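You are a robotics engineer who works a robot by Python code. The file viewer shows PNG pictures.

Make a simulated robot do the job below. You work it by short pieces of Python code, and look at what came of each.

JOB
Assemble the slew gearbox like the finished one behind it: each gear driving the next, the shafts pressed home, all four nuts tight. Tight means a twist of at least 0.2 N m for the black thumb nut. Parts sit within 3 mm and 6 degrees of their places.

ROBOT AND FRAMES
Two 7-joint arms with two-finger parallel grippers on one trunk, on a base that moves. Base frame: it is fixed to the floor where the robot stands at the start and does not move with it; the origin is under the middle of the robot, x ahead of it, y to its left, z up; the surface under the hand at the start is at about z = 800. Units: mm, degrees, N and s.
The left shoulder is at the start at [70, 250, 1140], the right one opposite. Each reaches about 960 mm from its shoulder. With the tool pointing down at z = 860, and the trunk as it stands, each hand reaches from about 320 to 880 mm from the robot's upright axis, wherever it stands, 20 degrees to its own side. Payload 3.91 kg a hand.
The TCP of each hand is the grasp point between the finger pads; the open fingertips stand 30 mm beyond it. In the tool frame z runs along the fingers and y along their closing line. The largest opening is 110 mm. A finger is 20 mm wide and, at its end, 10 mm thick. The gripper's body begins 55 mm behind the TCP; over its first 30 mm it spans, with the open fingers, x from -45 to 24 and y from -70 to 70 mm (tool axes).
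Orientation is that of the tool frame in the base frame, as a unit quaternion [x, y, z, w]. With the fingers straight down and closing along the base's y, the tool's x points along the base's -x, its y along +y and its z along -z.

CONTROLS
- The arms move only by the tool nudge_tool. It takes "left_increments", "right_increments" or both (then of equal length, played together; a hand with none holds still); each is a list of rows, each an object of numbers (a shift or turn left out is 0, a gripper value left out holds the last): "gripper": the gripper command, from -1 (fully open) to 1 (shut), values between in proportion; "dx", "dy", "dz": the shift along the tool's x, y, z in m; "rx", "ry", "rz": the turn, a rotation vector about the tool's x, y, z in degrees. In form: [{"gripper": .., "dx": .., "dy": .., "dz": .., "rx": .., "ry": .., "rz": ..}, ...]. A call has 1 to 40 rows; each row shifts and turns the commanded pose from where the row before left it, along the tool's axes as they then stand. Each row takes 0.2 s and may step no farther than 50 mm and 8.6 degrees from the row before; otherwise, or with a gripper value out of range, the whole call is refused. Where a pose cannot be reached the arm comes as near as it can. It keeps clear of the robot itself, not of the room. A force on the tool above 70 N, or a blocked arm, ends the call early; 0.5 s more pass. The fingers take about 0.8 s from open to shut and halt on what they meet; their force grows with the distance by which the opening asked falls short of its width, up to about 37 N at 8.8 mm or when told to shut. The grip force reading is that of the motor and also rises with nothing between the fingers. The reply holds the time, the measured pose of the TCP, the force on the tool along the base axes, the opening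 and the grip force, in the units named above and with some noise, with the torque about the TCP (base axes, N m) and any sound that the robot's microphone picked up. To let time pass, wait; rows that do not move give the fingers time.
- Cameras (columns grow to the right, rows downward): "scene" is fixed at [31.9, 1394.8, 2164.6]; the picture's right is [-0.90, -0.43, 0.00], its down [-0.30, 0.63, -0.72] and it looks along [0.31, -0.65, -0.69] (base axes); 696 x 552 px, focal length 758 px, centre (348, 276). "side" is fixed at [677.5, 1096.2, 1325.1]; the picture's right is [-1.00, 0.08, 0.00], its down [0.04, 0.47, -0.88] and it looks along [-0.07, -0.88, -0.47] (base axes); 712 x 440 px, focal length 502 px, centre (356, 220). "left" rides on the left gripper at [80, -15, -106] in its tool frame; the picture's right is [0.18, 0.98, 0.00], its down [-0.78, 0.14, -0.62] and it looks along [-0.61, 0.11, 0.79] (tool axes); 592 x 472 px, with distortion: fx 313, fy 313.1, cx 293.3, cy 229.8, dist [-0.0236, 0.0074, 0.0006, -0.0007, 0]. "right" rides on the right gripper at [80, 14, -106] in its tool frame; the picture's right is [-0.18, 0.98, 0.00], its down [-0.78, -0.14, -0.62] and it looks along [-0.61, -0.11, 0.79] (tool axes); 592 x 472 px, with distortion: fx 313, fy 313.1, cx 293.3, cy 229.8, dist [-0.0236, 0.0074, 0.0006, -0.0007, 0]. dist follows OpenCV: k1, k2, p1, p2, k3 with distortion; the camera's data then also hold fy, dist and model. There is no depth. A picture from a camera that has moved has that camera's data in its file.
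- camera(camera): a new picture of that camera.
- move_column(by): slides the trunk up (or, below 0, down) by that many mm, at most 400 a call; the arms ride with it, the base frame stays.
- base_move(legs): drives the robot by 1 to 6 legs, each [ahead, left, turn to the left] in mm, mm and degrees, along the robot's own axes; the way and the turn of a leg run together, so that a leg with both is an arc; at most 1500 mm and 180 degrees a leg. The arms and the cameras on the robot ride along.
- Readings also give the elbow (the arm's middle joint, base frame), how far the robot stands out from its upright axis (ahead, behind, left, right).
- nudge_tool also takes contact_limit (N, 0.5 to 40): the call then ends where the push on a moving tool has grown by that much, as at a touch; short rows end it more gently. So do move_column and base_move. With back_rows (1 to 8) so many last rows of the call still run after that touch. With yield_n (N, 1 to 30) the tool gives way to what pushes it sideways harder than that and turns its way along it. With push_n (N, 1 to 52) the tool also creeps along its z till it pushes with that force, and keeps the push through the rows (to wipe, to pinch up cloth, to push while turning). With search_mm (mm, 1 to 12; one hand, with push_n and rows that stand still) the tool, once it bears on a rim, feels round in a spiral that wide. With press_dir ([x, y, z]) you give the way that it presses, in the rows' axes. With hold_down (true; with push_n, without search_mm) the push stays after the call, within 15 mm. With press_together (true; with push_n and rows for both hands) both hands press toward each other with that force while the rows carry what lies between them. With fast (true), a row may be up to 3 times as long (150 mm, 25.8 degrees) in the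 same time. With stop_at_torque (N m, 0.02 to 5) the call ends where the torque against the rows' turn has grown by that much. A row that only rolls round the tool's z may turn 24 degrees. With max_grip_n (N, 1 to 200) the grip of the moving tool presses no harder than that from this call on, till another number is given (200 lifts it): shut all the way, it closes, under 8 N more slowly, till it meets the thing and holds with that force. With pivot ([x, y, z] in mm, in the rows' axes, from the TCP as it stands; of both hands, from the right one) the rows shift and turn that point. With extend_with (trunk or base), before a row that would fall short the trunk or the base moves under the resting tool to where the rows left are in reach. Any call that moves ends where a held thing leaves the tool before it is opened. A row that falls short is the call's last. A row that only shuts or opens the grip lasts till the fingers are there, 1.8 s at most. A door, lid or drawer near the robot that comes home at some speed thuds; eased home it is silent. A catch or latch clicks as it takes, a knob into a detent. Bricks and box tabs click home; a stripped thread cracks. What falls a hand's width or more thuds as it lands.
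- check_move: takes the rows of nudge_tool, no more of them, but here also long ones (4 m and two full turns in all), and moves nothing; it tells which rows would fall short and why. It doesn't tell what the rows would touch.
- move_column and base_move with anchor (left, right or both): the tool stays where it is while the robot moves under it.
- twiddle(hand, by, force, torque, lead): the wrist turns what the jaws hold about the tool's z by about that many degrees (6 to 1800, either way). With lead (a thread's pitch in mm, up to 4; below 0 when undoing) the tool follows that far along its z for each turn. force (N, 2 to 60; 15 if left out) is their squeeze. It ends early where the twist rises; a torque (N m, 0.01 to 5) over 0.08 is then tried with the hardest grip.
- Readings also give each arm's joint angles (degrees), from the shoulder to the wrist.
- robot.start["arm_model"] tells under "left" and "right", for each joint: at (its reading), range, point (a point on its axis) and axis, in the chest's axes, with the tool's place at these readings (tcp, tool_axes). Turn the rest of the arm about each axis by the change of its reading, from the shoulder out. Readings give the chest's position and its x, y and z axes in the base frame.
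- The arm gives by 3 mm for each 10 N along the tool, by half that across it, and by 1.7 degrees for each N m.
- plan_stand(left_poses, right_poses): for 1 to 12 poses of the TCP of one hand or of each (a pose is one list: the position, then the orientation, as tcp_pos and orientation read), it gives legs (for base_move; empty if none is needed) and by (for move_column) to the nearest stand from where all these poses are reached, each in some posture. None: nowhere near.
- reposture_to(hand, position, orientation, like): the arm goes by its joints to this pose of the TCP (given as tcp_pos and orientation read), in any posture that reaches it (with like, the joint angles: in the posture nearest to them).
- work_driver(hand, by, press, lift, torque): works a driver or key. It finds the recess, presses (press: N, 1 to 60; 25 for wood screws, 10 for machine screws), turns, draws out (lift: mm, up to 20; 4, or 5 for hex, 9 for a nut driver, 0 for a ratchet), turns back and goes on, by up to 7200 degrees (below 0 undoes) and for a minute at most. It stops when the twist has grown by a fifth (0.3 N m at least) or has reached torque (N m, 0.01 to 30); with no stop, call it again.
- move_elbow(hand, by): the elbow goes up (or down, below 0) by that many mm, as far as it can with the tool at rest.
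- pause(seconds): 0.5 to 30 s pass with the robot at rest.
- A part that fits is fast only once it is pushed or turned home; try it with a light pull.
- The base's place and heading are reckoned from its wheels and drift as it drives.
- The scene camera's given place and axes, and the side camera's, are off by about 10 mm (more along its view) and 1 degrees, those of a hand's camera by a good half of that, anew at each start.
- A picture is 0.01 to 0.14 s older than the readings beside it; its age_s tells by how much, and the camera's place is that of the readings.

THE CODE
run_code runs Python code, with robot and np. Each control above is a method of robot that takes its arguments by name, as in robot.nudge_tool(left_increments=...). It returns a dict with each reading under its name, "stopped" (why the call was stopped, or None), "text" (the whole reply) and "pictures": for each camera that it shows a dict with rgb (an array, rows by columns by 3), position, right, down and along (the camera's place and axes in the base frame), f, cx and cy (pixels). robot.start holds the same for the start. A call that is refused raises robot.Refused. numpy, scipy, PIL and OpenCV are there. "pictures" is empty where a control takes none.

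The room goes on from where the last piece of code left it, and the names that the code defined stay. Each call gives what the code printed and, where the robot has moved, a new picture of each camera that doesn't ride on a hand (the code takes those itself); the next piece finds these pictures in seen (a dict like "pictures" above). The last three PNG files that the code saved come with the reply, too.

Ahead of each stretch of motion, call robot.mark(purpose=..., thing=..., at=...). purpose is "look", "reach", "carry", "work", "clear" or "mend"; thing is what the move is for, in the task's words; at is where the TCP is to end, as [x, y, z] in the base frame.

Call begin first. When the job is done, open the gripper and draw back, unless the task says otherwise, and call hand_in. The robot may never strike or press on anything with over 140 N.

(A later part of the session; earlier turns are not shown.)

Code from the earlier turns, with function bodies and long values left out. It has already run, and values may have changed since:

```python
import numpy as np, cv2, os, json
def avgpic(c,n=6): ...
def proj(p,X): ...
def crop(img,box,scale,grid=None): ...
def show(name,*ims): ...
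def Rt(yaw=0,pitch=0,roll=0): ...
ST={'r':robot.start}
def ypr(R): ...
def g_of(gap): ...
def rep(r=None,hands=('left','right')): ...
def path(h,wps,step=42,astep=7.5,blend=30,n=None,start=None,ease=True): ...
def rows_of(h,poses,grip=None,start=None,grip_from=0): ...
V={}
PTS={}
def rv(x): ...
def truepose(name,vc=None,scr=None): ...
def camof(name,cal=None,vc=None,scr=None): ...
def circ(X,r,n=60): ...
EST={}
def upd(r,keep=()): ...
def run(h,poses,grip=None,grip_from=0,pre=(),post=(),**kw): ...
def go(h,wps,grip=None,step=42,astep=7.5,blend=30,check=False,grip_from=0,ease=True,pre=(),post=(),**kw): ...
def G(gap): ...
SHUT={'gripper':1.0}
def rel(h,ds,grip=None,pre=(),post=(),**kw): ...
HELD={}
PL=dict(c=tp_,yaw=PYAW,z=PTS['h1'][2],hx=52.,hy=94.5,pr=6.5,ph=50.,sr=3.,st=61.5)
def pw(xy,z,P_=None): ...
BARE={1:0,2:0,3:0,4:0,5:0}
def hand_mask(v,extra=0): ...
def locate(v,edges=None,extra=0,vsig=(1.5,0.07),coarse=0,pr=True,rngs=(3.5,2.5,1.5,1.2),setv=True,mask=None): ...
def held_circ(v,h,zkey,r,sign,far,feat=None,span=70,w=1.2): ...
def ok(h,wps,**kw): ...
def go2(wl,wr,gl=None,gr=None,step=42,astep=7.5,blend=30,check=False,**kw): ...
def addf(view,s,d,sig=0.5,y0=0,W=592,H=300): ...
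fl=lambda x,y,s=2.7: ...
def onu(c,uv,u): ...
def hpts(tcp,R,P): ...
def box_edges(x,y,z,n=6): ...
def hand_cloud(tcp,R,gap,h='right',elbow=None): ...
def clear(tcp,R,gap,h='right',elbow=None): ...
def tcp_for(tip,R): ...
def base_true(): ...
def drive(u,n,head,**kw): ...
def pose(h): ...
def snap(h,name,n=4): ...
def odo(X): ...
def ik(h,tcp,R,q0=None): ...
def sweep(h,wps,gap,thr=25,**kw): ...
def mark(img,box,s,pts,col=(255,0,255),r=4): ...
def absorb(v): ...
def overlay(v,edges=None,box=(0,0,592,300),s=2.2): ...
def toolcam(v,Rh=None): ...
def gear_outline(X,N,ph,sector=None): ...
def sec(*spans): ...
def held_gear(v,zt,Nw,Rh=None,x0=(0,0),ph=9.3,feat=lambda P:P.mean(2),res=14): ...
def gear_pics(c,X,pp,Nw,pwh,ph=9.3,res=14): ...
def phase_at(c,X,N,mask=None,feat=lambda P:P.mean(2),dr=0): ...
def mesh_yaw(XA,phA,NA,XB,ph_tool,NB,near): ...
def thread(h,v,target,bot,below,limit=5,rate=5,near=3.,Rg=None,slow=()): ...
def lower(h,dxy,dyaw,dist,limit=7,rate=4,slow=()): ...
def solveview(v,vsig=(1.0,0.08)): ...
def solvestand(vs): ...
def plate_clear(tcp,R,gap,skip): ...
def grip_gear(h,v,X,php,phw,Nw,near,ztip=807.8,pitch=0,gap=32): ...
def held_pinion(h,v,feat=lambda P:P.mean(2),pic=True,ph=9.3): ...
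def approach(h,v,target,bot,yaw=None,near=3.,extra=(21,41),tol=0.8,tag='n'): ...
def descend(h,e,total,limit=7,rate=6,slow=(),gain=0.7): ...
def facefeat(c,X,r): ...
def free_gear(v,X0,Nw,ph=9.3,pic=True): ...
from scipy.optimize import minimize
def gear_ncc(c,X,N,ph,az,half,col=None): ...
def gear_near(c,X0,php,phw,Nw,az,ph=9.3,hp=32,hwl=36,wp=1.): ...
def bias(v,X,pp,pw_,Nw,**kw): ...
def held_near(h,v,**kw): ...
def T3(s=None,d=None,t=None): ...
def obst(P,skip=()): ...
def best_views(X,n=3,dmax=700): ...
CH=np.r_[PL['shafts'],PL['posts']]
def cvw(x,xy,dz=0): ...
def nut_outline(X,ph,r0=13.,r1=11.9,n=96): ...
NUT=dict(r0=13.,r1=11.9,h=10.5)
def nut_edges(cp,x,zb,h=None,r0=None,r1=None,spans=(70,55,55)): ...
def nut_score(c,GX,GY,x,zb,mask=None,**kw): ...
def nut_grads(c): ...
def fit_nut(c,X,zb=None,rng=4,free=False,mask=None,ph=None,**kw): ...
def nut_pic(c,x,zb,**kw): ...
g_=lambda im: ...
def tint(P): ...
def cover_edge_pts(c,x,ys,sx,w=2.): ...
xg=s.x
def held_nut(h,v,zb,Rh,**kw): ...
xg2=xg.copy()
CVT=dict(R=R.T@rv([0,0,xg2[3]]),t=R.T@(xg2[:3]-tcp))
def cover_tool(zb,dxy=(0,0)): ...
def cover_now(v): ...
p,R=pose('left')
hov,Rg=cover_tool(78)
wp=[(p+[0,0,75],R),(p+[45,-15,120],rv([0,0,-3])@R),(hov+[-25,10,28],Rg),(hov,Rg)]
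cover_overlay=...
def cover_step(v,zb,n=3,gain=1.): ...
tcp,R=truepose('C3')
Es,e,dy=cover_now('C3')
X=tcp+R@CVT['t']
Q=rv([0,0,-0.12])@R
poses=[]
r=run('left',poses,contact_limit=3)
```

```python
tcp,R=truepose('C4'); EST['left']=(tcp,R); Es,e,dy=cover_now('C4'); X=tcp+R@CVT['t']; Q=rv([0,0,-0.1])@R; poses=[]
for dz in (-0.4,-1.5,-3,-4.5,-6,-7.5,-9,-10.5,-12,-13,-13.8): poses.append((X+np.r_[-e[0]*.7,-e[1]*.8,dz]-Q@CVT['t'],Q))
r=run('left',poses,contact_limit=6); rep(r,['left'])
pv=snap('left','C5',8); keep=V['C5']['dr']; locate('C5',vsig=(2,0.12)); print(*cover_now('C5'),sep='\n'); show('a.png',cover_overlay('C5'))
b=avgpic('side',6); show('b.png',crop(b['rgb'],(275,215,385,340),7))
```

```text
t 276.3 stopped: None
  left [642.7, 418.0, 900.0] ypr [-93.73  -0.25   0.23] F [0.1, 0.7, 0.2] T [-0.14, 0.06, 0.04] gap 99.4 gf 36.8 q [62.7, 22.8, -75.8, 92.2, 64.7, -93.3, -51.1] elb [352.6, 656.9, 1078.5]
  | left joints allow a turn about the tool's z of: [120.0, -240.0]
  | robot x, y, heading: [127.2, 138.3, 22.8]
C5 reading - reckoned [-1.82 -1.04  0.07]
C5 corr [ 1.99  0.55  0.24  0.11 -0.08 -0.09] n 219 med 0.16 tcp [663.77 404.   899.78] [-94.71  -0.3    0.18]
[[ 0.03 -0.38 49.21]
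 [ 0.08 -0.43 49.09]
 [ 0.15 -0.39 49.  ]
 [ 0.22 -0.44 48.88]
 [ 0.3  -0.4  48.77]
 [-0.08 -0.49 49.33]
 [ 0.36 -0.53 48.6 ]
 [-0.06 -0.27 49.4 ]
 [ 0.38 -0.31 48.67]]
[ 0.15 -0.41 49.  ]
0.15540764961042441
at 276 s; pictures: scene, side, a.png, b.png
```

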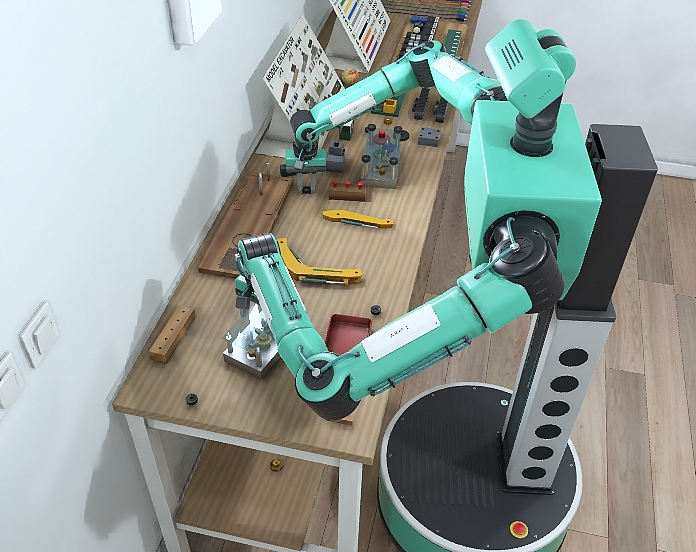

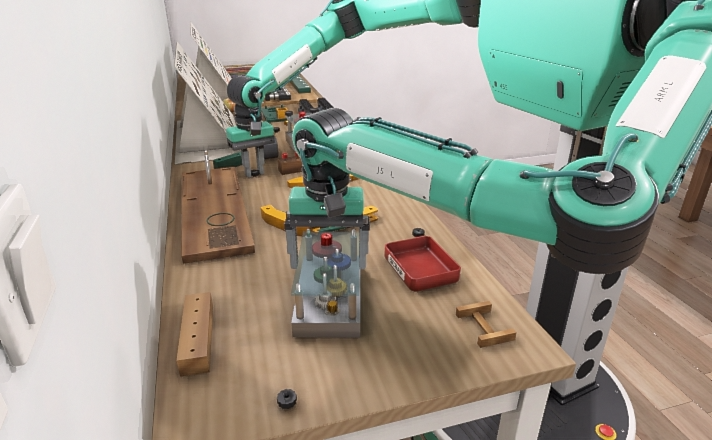

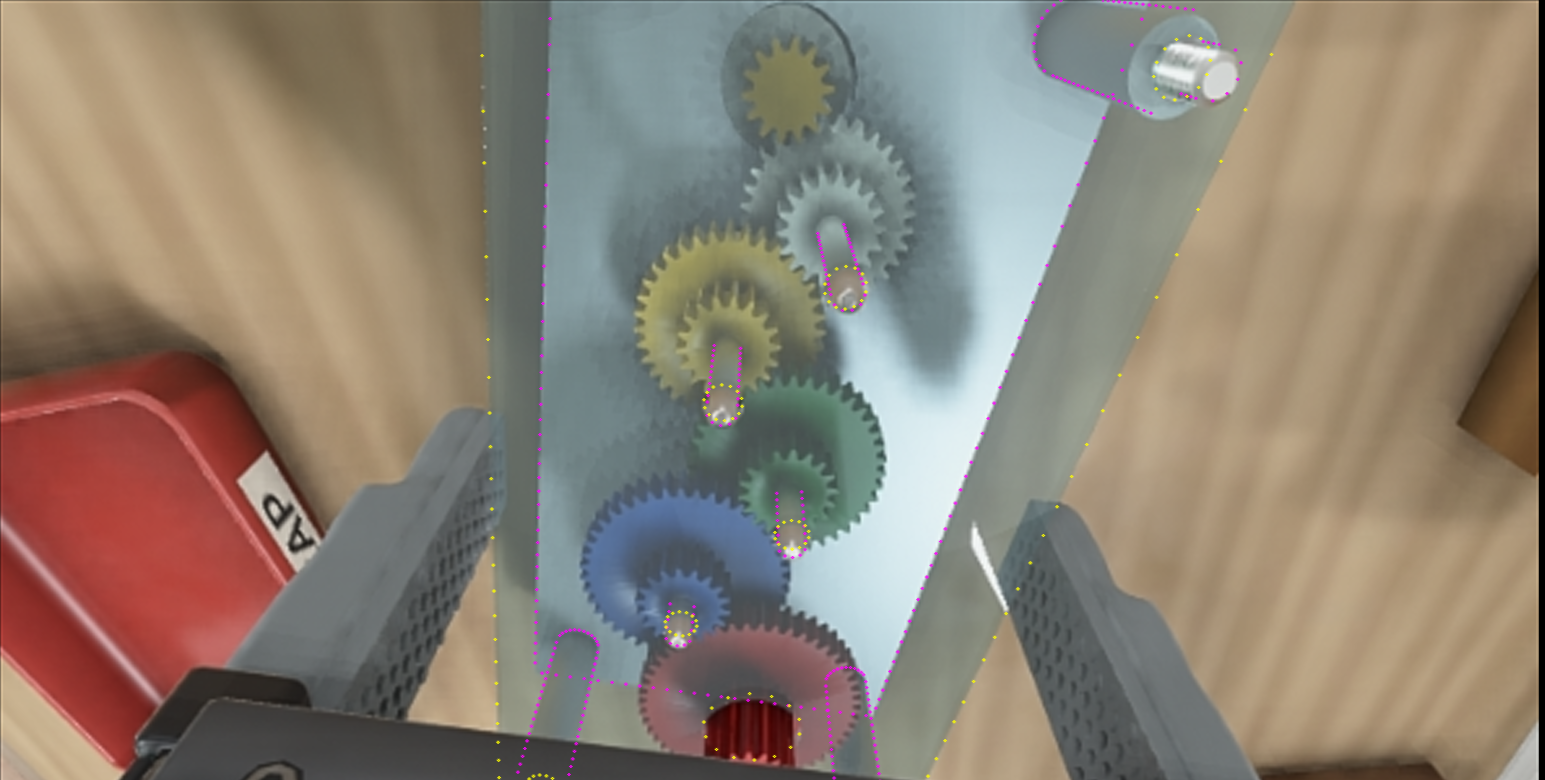

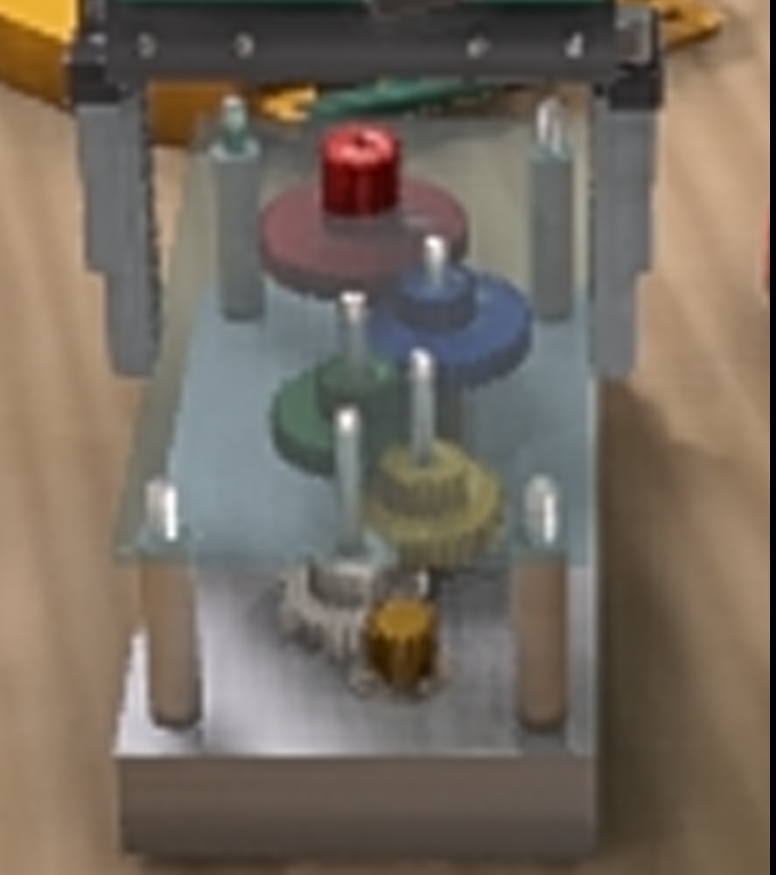

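```python
EST['left']=truepose('C5'); EST['right']=truepose('U1g'); PL['ph']=48.6
for i in range(1,5): BARE[i]=max(BARE[i],0)
def stud(i,z=None): return pw(PL['posts'][i],PL['st'] if z is None else z)
print([stud(i) for i in range(4)])
H=HELD['right']; H['bot']=H['Rh'].T@np.r_[H['x'][0],-0.45,H['zb']-3.2]
pl,Rl=pose('left'); pr,Rr=pose('right')
Rg=rv([0,0,50])@H['Rh']; hov=stud(3)+[0,0,13]-Rg@H['bot']
R1_=Rt(-60); h1=np.r_[PTS['nut1'][:2],875]
wl=[(pl+[20,60,85],Rl),(h1+[-10,-35,60],R1_),(h1,R1_)]
wr=[(pr+[0,0,90],Rr),(pr+[-25,70,145],rv([0,0,15])@Rr),(hov+[12,-70,40],Rg),(hov,Rg)]
print(ok('right',wr,blend=50)); sweep('right',wr,25,blend=50)
robot.mark(purpose='clear',thing='clear cover',at=odo(pl+[0,0,50]))
r=run('left',[(pl+[0,0,12],Rl),(pl+[0,0,50],Rl)],pre=[{'gripper':-1.}])
if not r['stopped'] and go2(wl,wr,g_of(40),None,blend=50,check=True):
    robot.mark(purpose='carry',thing='black thumb nut',at=odo(stud(3)-Rg@H['bot']))
    r=go2(wl,wr,g_of(40),None,blend=50); rep(r)
    snap('left','V1',6); pv=snap('right','U2',8); locate('U2',extra=(15,34),vsig=(3,0.15),coarse=5)
    x,q_,im=held_nut('right','U2',H['zb'],H['Rh']); print(x,q_)
    show('a.png',overlay('U2',s=2.6))
    xn1,q_=fit_nut(camof('V1'),PTS['nut1'],zb=NUT['zb'],rng=5); print(xn1,q_); show('b.png',im,nut_pic(camof('V1'),xn1,NUT['zb']))
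```

```text
[array([631.1 , 488.7 , 889.04]), array([616.35, 325.37, 889.04]), array([710.78, 481.51, 889.04]), array([696.03, 318.18, 889.04])]
right hand would fall short: row 23 (row 23: the arm would meet the other arm; short by 11.0 mm and 0.0 degrees; the last pose is in reach with the trunk moved by 50.0 mm; with extend_with the robot looks for a place from which the rows are in reach)
False
clear {'p1': (116.4, 'box'), 'wall': (159.1, 'body'), 'pin1': (57.9, 'body'), 'pin2': (69.9, 'body'), 'block': (69.7, 'fing'), 'p1board': (116.4, 'box')} q [  76.   21.  -90.   91. -103.   86. -137.] err 0.0
t 283.4 stopped: None
  left [701.6, 634.7, 873.6] ypr [-59.23   0.46   0.13] F [-0.4, 0.5, 0.0] T [-0.03, 0.0, 0.06] gap 39.9 gf 0.1 q [63.4, 28.1, -68.6, 65.4, 65.6, -86.9, -48.6] elb [330.1, 681.3, 1091.4]
  right [677.8, 336.3, 935.7] ypr [51.08  0.16 -0.46] F [0.4, -0.1, -0.4] T [-0.02, -0.01, -0.05] gap 24.3 gf 36.9 q [75.9, 21.1, -88.9, 92.1, -103.9, 86.6, -136.8] elb [678.6, -35.4, 1155.8]
  | left joints allow a turn about the tool's z of: [120.0, -270.0]
  | right joints allow a turn about the tool's z of: [320.0, -30.0]
  | robot x, y, heading: [127.2, 138.3, 22.8]
V1 reading - reckoned [-1.9  -1.13 -1.48]
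U2 reading - reckoned [ 0.63  0.7  -0.82]
U2 corr [ 0.3   0.68 -0.94 -0.16 -0.11 -0.29] n 351 med 0.11 tcp [696.78 320.03 934.18] [49.76  0.06 -0.58]
[-0.28 -0.51 14.5 ] 0.456
[725.72 619.92   7.  ] 0.341
at 283 s; pictures: scene, side, a.png, b.png
```

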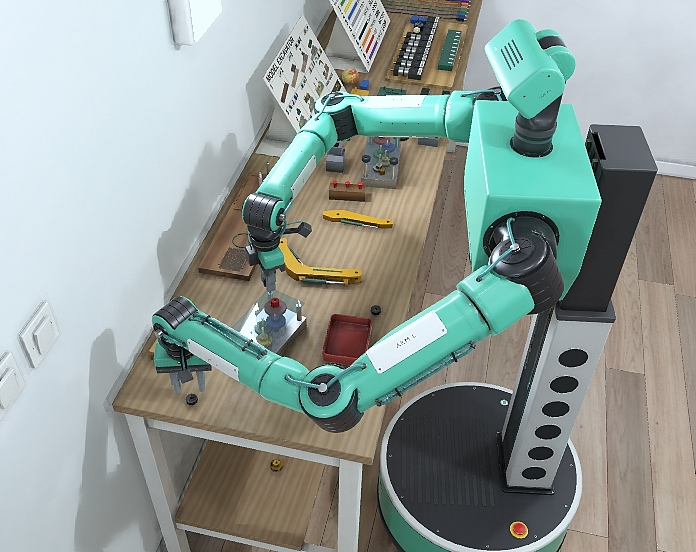

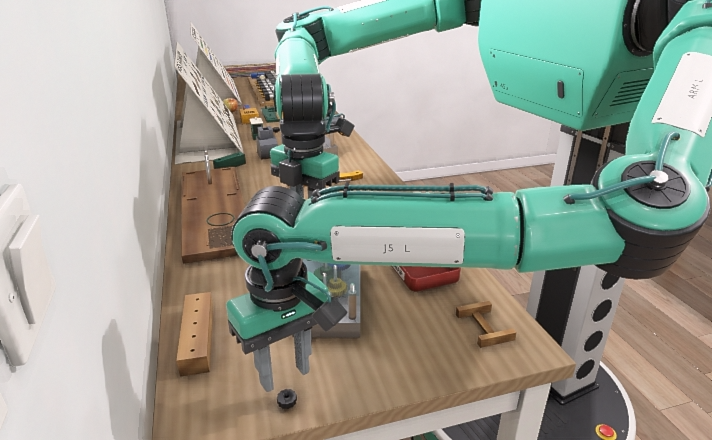

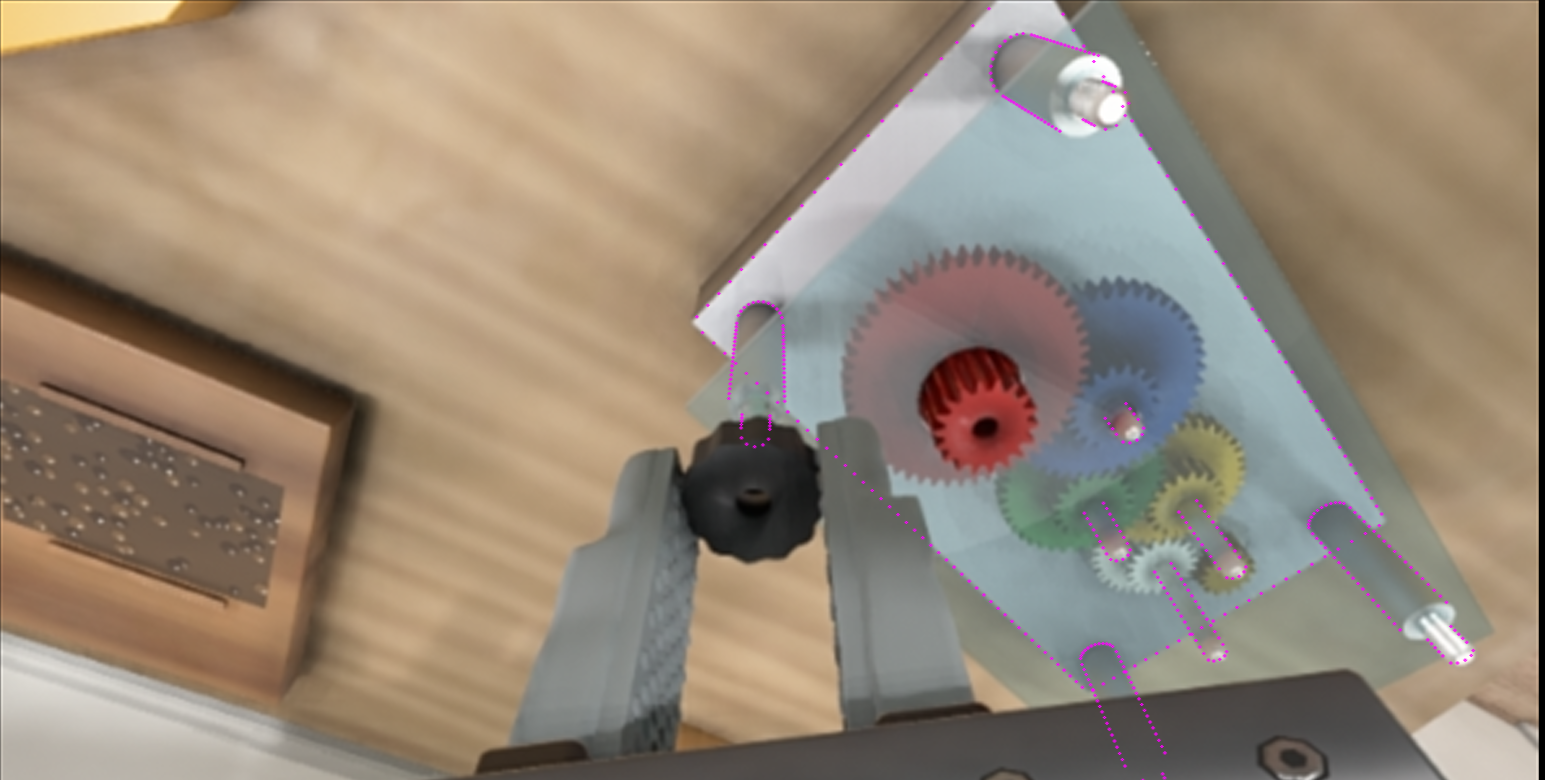

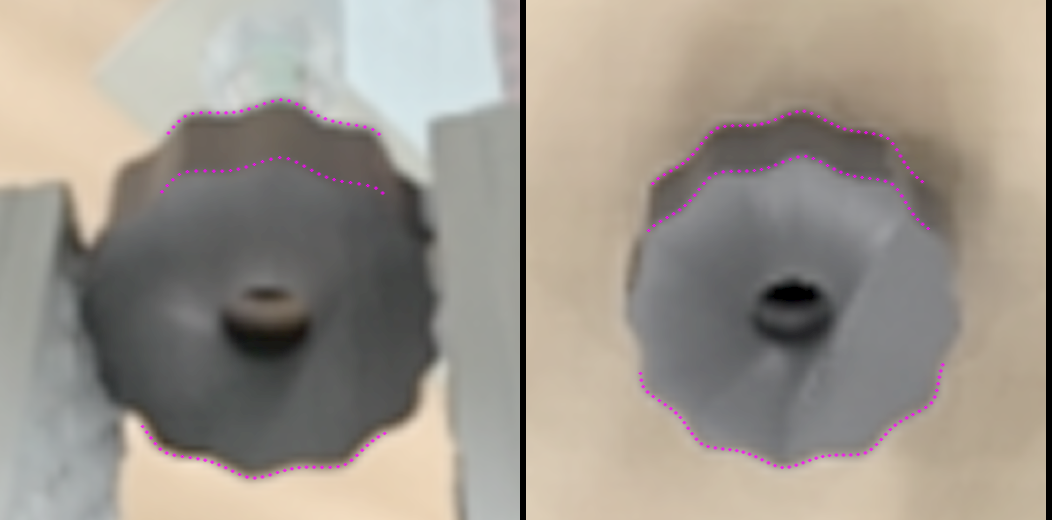

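```python
def nut_grip_poses(h,v,xn,near,z=830.7):
    EST[h]=truepose(v); yn=xn[2]-15+30*np.round((near-xn[2]+15)/30); Rn=Rt(yn); gn=np.r_[xn[:2],z]
    return path(h,[(gn+[0,0,25],Rn),(gn,Rn)],step=14,blend=10)
def line_up_poses(h,v,target,bot,near=3.,n=4):
    tcp,R=truepose(v); EST[h]=(tcp,R); e=tcp+R@bot-target; print('offset',e); hh=e[2]-near
    return [(target+np.r_[e[:2]*(1-f),e[2]-hh*fz]-R@bot,R) for f,fz in [(.6,1/3),(1,2/3)]+[(1,1)]*(n-2)]
def both(hg,pg,ho,po):
    a=rows_of(hg,pg,g_of(36))+[G(29),SHUT]; b=rows_of(ho,po); b+=[{'dx':0.}]*(len(a)-len(b))
    r=upd(robot.nudge_tool(**{hg+'_increments':a,ho+'_increments':b}))
    if not r['stopped']: EST[hg]=pg[-1]; EST[ho]=po[-1]
    return r
def took_nut(h,v):
    snap(h,v,6); tcp,R=truepose(v); y=ypr(R)[0]; Rh=rv([0,0,-y])@R; zb=NUT['zb']-tcp[2]; x,q_,im=held_nut(h,v,zb,Rh); print(h,'zb',zb,x,q_)
    HELD[h]=dict(Rh=Rh,zb=zb,x=x,bot=Rh.T@np.r_[x[:2],zb-3.2]); return im
H['bot']=H['Rh'].T@np.r_[-0.27,-0.5,H['zb']-3.2]
pg=nut_grip_poses('left','V1',xn1,-62); po=line_up_poses('right','U2',stud(3),H['bot'])
r=both('left',pg,'right',po); rep(r)
im=took_nut('left','V1g'); pv=snap('right','U3',8); locate('U3',extra=(15,34),vsig=(2,0.15)); tcp,R=truepose('U3'); e=tcp+R@H['bot']-stud(3); print('now',e)
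show('a.png',overlay('U3',box=(200,60,450,260),s=4),im)
```

```text
offset [ 1.14  1.16 11.24]
t 285.8 stopped: None
  left [704.2, 635.4, 831.9] ypr [-67.16  -0.06   0.1 ] F [-0.3, -0.5, 0.1] T [-0.01, 0.0, -0.01] gap 24.4 gf 37.0 q [61.4, 26.2, -70.0, 60.8, 64.5, -82.9, -58.4] elb [332.7, 674.0, 1078.3]
  right [678.5, 332.4, 925.9] ypr [50.82  0.11 -0.56] F [0.4, -0.2, -0.4] T [0.03, 0.0, -0.01] gap 24.3 gf 37.0 q [75.3, 21.3, -89.4, 92.1, -104.5, 86.0, -136.7] elb [680.4, -37.6, 1150.1]
  | left_mean force: [0.14, -0.16, -0.08]
  | right_mean force: [-0.13, -0.08, -0.07]
  | left joints allow a turn about the tool's z of: [110.0, -270.0]
  | right joints allow a turn about the tool's z of: [320.0, -30.0]
  | robot x, y, heading: [127.2, 138.3, 22.8]
V1g reading - reckoned [ 1.2  -0.29  0.19]
left zb -29.8912987908069 [ 0.65  0.04 14.93] 0.338
U3 reading - reckoned [ 0.42 -1.87 -0.47]
U3 corr [-0.21  0.95  0.46 -0.11 -0.11 -0.17] n 331 med 0.11 tcp [695.86 317.95 925.93] [49.74 -0.   -0.64]
now [ 0.22 -0.96  2.99]
at 286 s; pictures: scene, side, a.png
```

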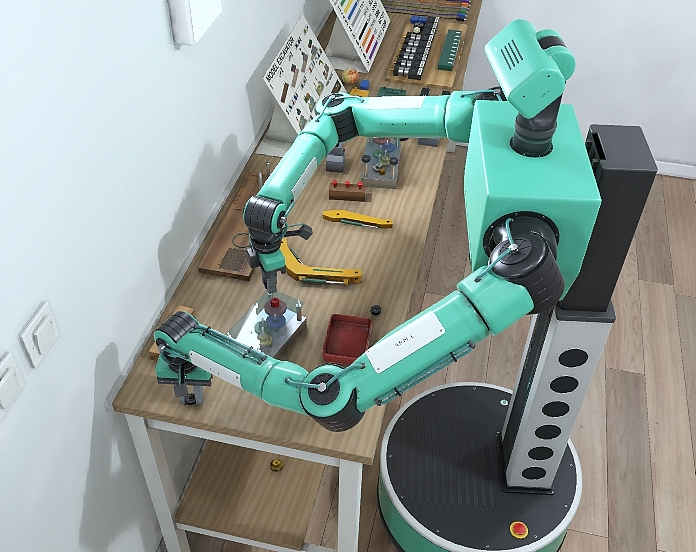

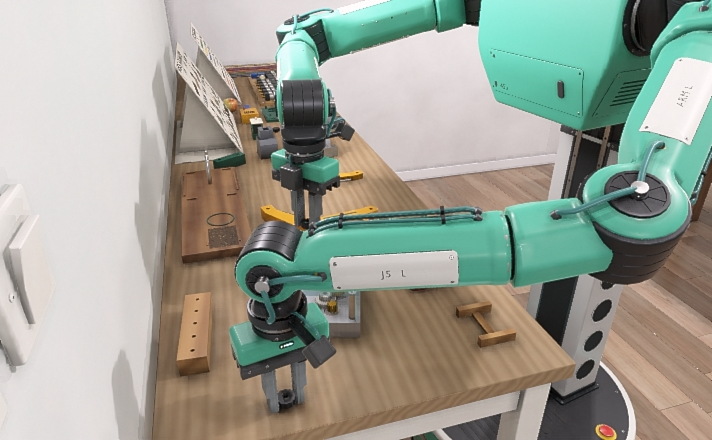

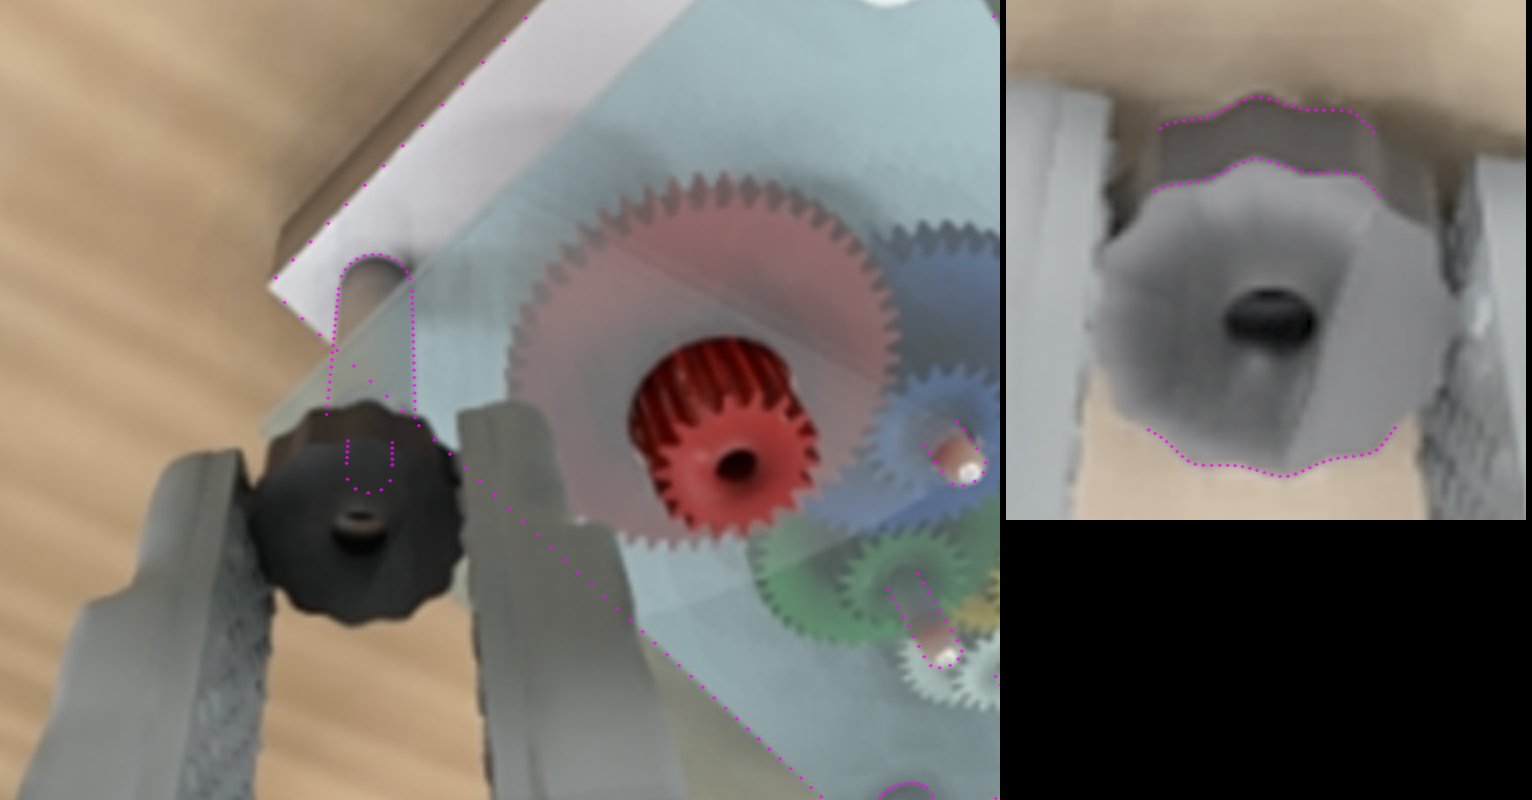

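```python
def set_on(h,e,depth=8,limit=4,gain=.75):
    ds=[(-e[0]*gain,-e[1]*gain,-0.6),(0,0,-0.8)]; z=e[2]-1.4
    while z>-depth: ds.append((0,0,-1.0)); z-=1.0
    r=rel(h,ds,contact_limit=limit); rep(r,[h]); return r
r=set_on('right',e)
pv=snap('right','U4',8); locate('U4',extra=(15,34),vsig=(2,0.15)); tcp,R=truepose('U4'); e=tcp+R@H['bot']-stud(3); print('now',e)
x,q_,im=held_nut('right','U4',H['zb'],H['Rh']); print(x,q_)
show('a.png',overlay('U4',box=(200,60,450,260),s=4),im)
```

```text
t 288.5 stopped: stopped in row 11 (right hand): the force on the tool changed by as much as was asked; the commanded pose now lies on the row's line, as far along as the tool got
  right [677.7, 334.9, 917.2] ypr [50.93  0.11 -0.56] F [0.4, 0.6, 0.2] T [0.0, 0.0, 0.02] gap 24.3 gf 37.2 q [74.7, 21.1, -89.8, 91.6, -105.1, 85.3, -136.9] elb [676.7, -36.6, 1145.8]
  | right joints allow a turn about the tool's z of: [330.0, -30.0]
  | robot x, y, heading: [127.2, 138.3, 22.8]
  | stopped in row 11 (right hand): the force on the tool changed by as much as was asked; the commanded pose now lies on the row's line, as far along as the tool got
U4 corr [ 0.65  0.46  0.02 -0.17 -0.06 -0.13] n 306 med 0.11 tcp [696.02 319.23 917.38] [49.87 -0.01 -0.61]
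now [ 0.37  0.32 -5.56]
[-0.31 -0.5  14.56] 0.439
at 289 s; pictures: scene, side, a.png
```

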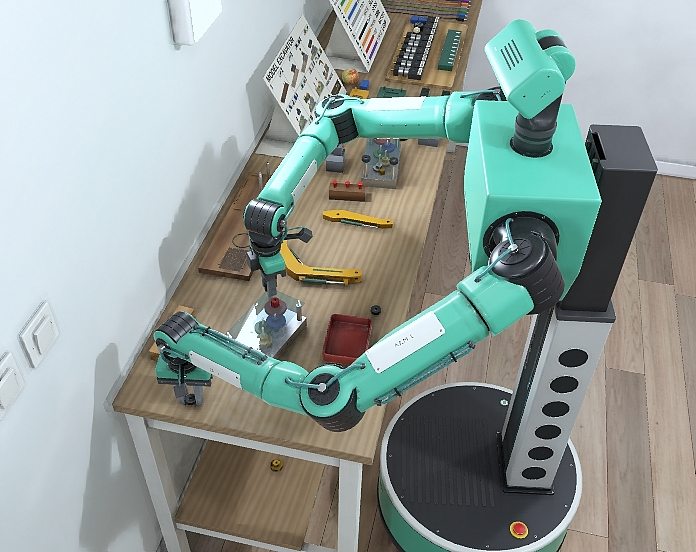

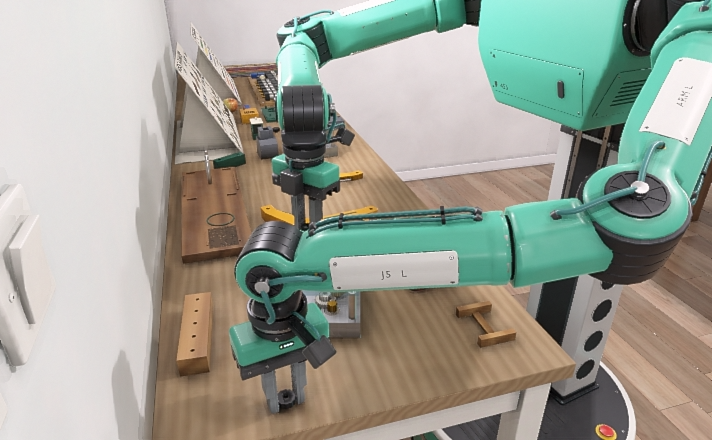

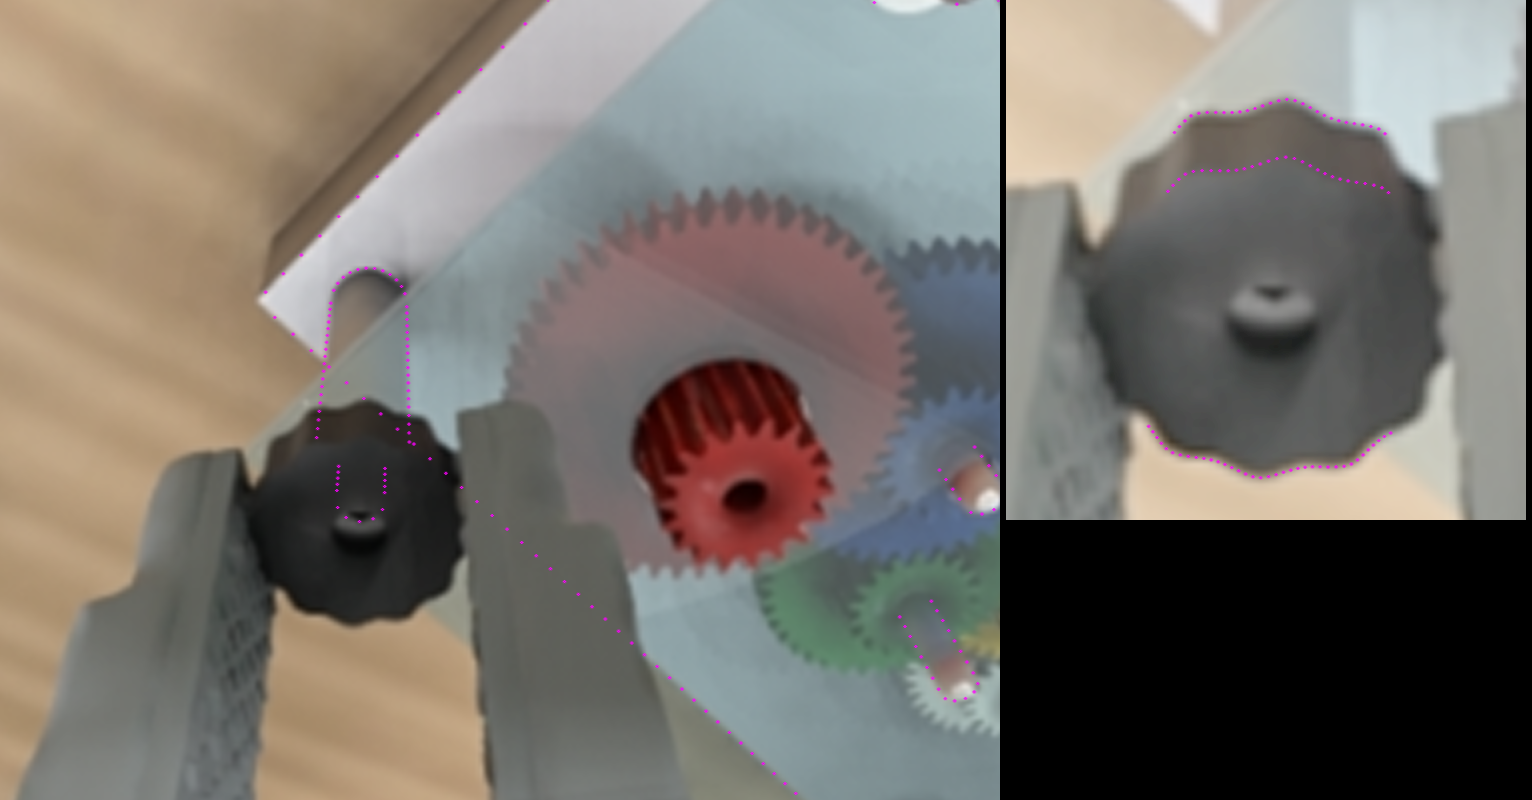

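```python
robot.mark(purpose='work',thing='black thumb nut',at=odo(pose('right')[0]-[0,0,4]))
rows=[{'rz':12.}]+[{'rz':24.}]*12+[{'rz':12.}]
print(robot.check_move(right_increments=[{'rz':8.}]*39)['text'])
r=upd(robot.nudge_tool(right_increments=rows,push_n=4,stop_at_torque=0.15),keep=('left',)); rep(r,['right'])
pv=snap('right','U5',8); locate('U5',extra=(15,34),vsig=(2,0.15)); tcp,R=truepose('U5'); e=tcp+R@H['bot']-stud(3); print('now',e)
x,q_,im=held_nut('right','U5',H['zb'],H['Rh']); print(x,q_)
show('a.png',overlay('U5'),im)
```

```text
every row is in reach
t 292.3 stopped: None
  right [676.8, 333.6, 917.8] ypr [98.92 -0.16  0.01] F [-3.0, -0.3, 4.5] T [-0.1, 0.21, 0.02] gap 24.3 gf 36.7 q [49.2, 13.1, -54.6, 91.3, -132.1, 109.4, 161.6] elb [602.2, -15.7, 999.3]
  | right joints allow a turn about the tool's z of: [10.0, -340.0]
  | robot x, y, heading: [127.2, 138.3, 22.8]
U5 corr [ 0.8   0.79 -1.31  0.02 -0.05 -0.09] n 145 med 0.11 tcp [695.68 318.99 916.08] [97.96 -0.14  0.01]
now [ 0.1   0.49 -6.87]
[-0.15 -0.46 15.  ] 0.353
at 292 s; pictures: scene, side, a.png
```

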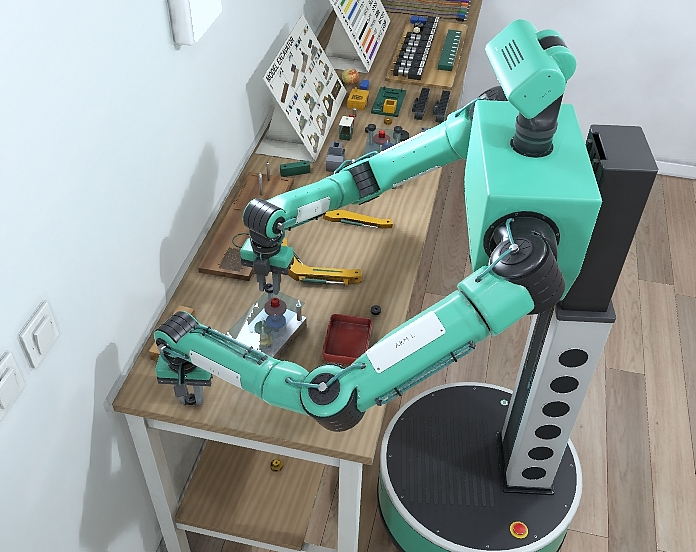

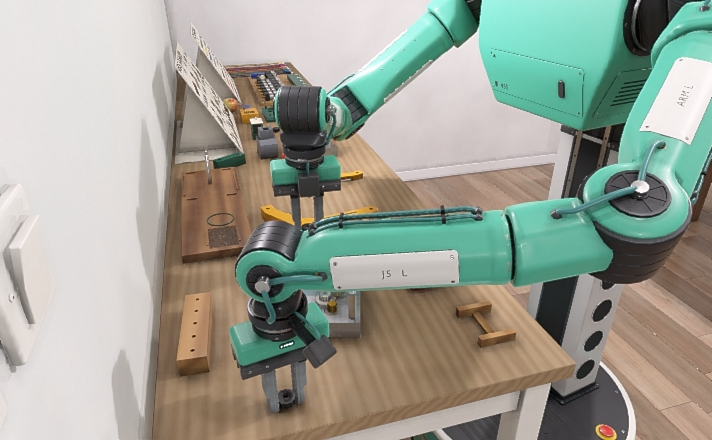

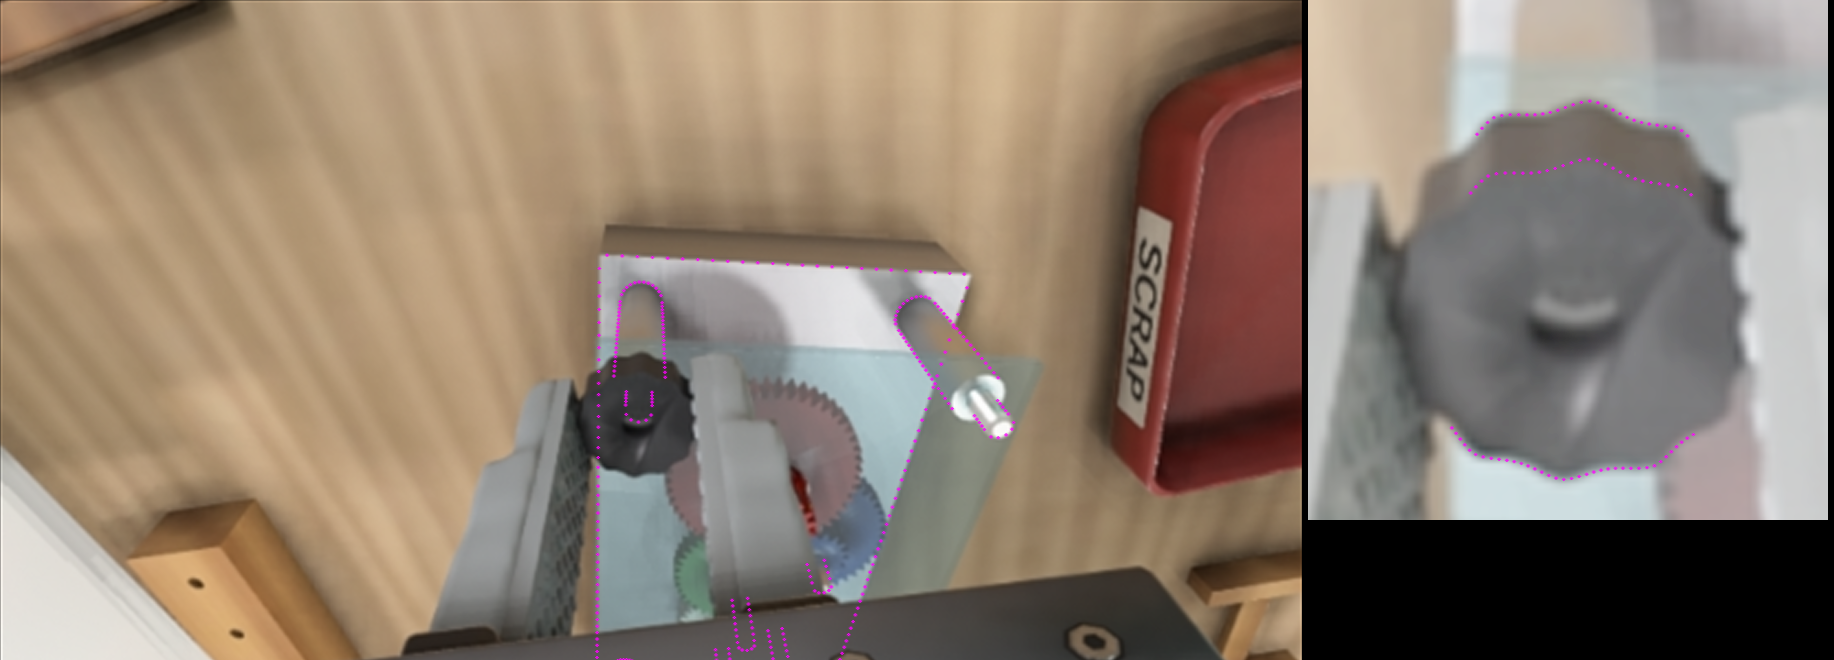

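```python
t0=ST['r']['t']
r=upd(robot.twiddle(hand='right',by=1440,lead=1.0,torque=0.3),keep=('left',)); rep(r,['right']); print(r['t']-t0)
pv=snap('right','U6',8); locate('U6',extra=(15,34),vsig=(2,0.15)); tcp,R=truepose('U6'); print('tool vs stud',tcp+R@H['bot']-stud(3))
c=camof('U6'); show('a.png',overlay('U6'),nut_pic(c,[*stud(3)[:2],0],PL['z']+51.6+3.2,spans=(45,35,35)))
```

```text
t 356.0 stopped: None
  right [678.5, 333.5, 915.5] ypr [108.08  -1.     0.41] F [0.4, 0.5, -0.3] T [-0.01, 0.01, -0.02] gap 38.6 gf 0.0 q [58.3, 17.7, -67.7, 90.9, -120.6, 101.4, 159.0] elb [640.0, -30.6, 1050.7]
  | left_mean force: [0.08, -0.23, 0.12]
  | right_mean force: [-0.35, -0.21, -0.02]
  | robot x, y, heading: [127.2, 138.3, 22.8]
  | fingers rolled: 1070.0
  | strokes: 7
63.69999999999999
U6 corr [ 0.03  0.44 -1.1   0.01  0.02 -0.17] n 119 med 0.11 tcp [696.25 317.82 914.1 ] [107.06  -1.     0.48]
tool vs stud [ 0.6  -1.18 -8.84]
at 356 s; pictures: scene, side, a.png
```

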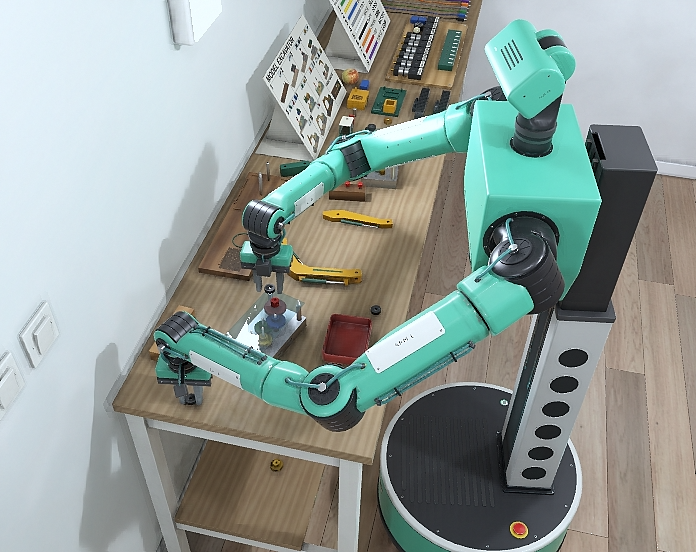

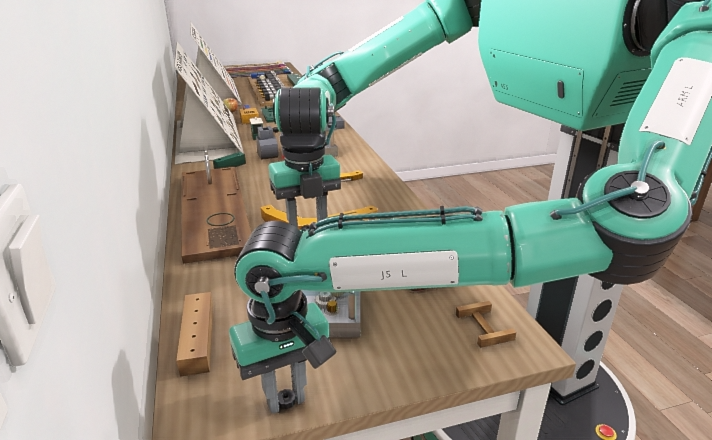

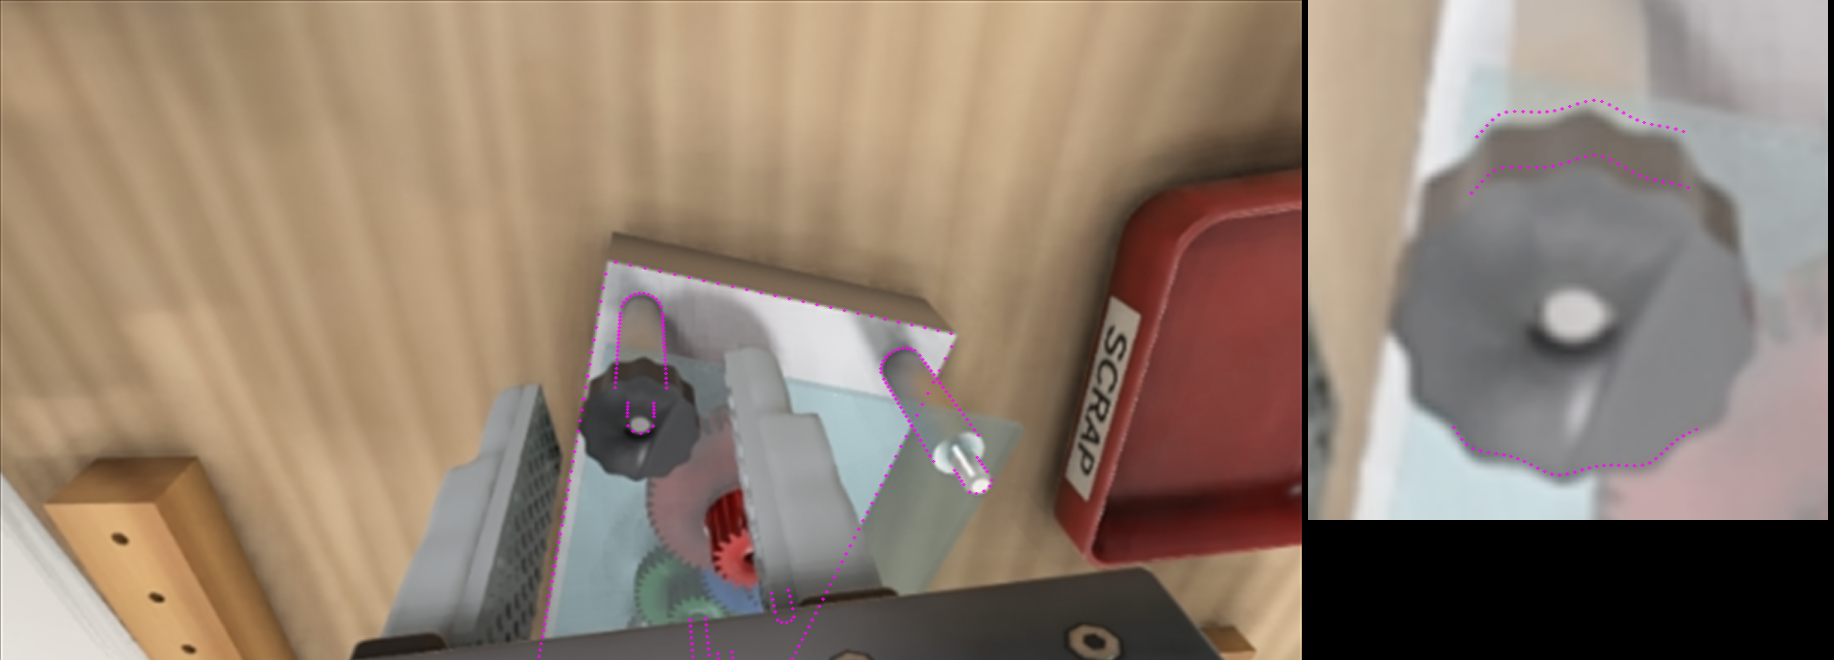

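```python
print(ST['r']['text'])
def nut_height(v,i,spans=(45,35,35),z0=55):
    c=camof(v); GX,GY=nut_grads(c); S=stud(i); m=hand_mask(v)
    f=lambda x:-nut_score(c,GX,GY,[S[0],S[1],x[1]],PL['z']+x[0],m,spans=spans)
    b=min((f([z,p]),z,p) for z in np.arange(z0-3,z0+6,.5) for p in range(0,30,2))
    s=minimize(f,b[1:],method='Nelder-Mead',options=dict(xatol=.01,fatol=1e-5,initial_simplex=np.array(b[1:])+np.array([[0,0],[.3,0],[0,1.5]])))
    return np.round([s.x[0]-3.2,s.x[1]%30,-s.fun],2)
for v in ('U4','U5','U6'): print(v,nut_height(v,3))
```

```text
t: 356.0
left_tcp_pos: [704.2, 635.6, 831.9]
left_orientation: [0.554, 0.833, 0.0, 0.0]
left_force: [0.3, 0.1, 0.5]
left_mean force: [0.08, -0.23, 0.12]
left_torque: [0.06, 0.03, 0.02]
left_finger_gap: 24.4
left_gripper_force: 36.9
left_joint angles: [61.4, 26.2, -70.0, 60.7, 64.5, -82.9, -58.4]
left_elbow: [336.8, 669.9, 1076.8]
right_tcp_pos: [678.5, 333.5, 915.5]
right_orientation: [0.809, -0.587, 0.005, 0.008]
right_force: [0.4, 0.5, -0.3]
right_mean force: [-0.35, -0.21, -0.02]
right_torque: [-0.01, 0.01, -0.02]
right_finger_gap: 38.6
right_gripper_force: 0.0
right_joint angles: [58.3, 17.7, -67.7, 90.9, -120.6, 101.4, 159.0]
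right_elbow: [640.0, -30.6, 1050.7]
trunk travel left (down, up): [-682.0, 258.0]
robot x, y, heading: [127.2, 138.3, 22.8]
stands out: [778.0, 290.0, 494.0, 432.0]
chest position: [133.9, 142.9, 1246.8]
chest axes: [[0.9217, 0.3878, -0.0046], [-0.3878, 0.9217, -0.0005], [0.004, 0.0023, 1.0]]
fingers rolled: 1070.0
strokes: 7
U4 [56.79  4.08  0.4 ]
U5 [55.79 22.59  0.31]
U6 [53.01  2.5   0.28]
at 356 s; pictures: none, as the robot has not moved
```

```python
t0=ST['r']['t']
r=upd(robot.twiddle(hand='right',by=720,lead=1.0,torque=0.3),keep=('left',)); rep(r,['right']); print(r['t']-t0)
pv=snap('right','U7',8); locate('U7',extra=(15,34),vsig=(2,0.15)); tcp,R=truepose('U7'); print('tool vs stud',tcp+R@H['bot']-stud(3))
nh=nut_height('U7',3); print(nh)
c=camof('U7'); show('a.png',overlay('U7'),nut_pic(c,[*stud(3)[:2],nh[1]],PL['z']+nh[0]+3.2,spans=(45,35,35)))
```

```text
t 408.7 stopped: the twist at the wrist rose to the torque asked for
  right [678.0, 333.5, 917.0] ypr [134.47  -0.72   0.82] F [-0.9, 0.5, 0.6] T [0.0, 0.03, 0.01] gap 39.4 gf 0.0 q [62.2, 19.0, -72.8, 90.9, -116.4, 98.0, 134.4] elb [648.8, -29.8, 1073.0]
  | left_mean force: [0.09, 0.01, -0.12]
  | right_mean force: [-0.05, -0.05, -0.33]
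  | robot x, y, heading: [127.2, 138.3, 22.8]
  | fingers rolled: 513.0
  | strokes: 6
  | stopped: the twist at the wrist rose to the torque asked for
52.69999999999999
U7 corr [ 0.55  0.52  0.    0.   -0.01 -0.03] n 49 med 0.09 tcp [696.83 318.02 916.37] [133.66  -0.69   0.91]
tool vs stud [ 1.19 -0.77 -6.57]
[53.   28.29  0.2 ]
at 409 s; pictures: scene, side, a.png
```

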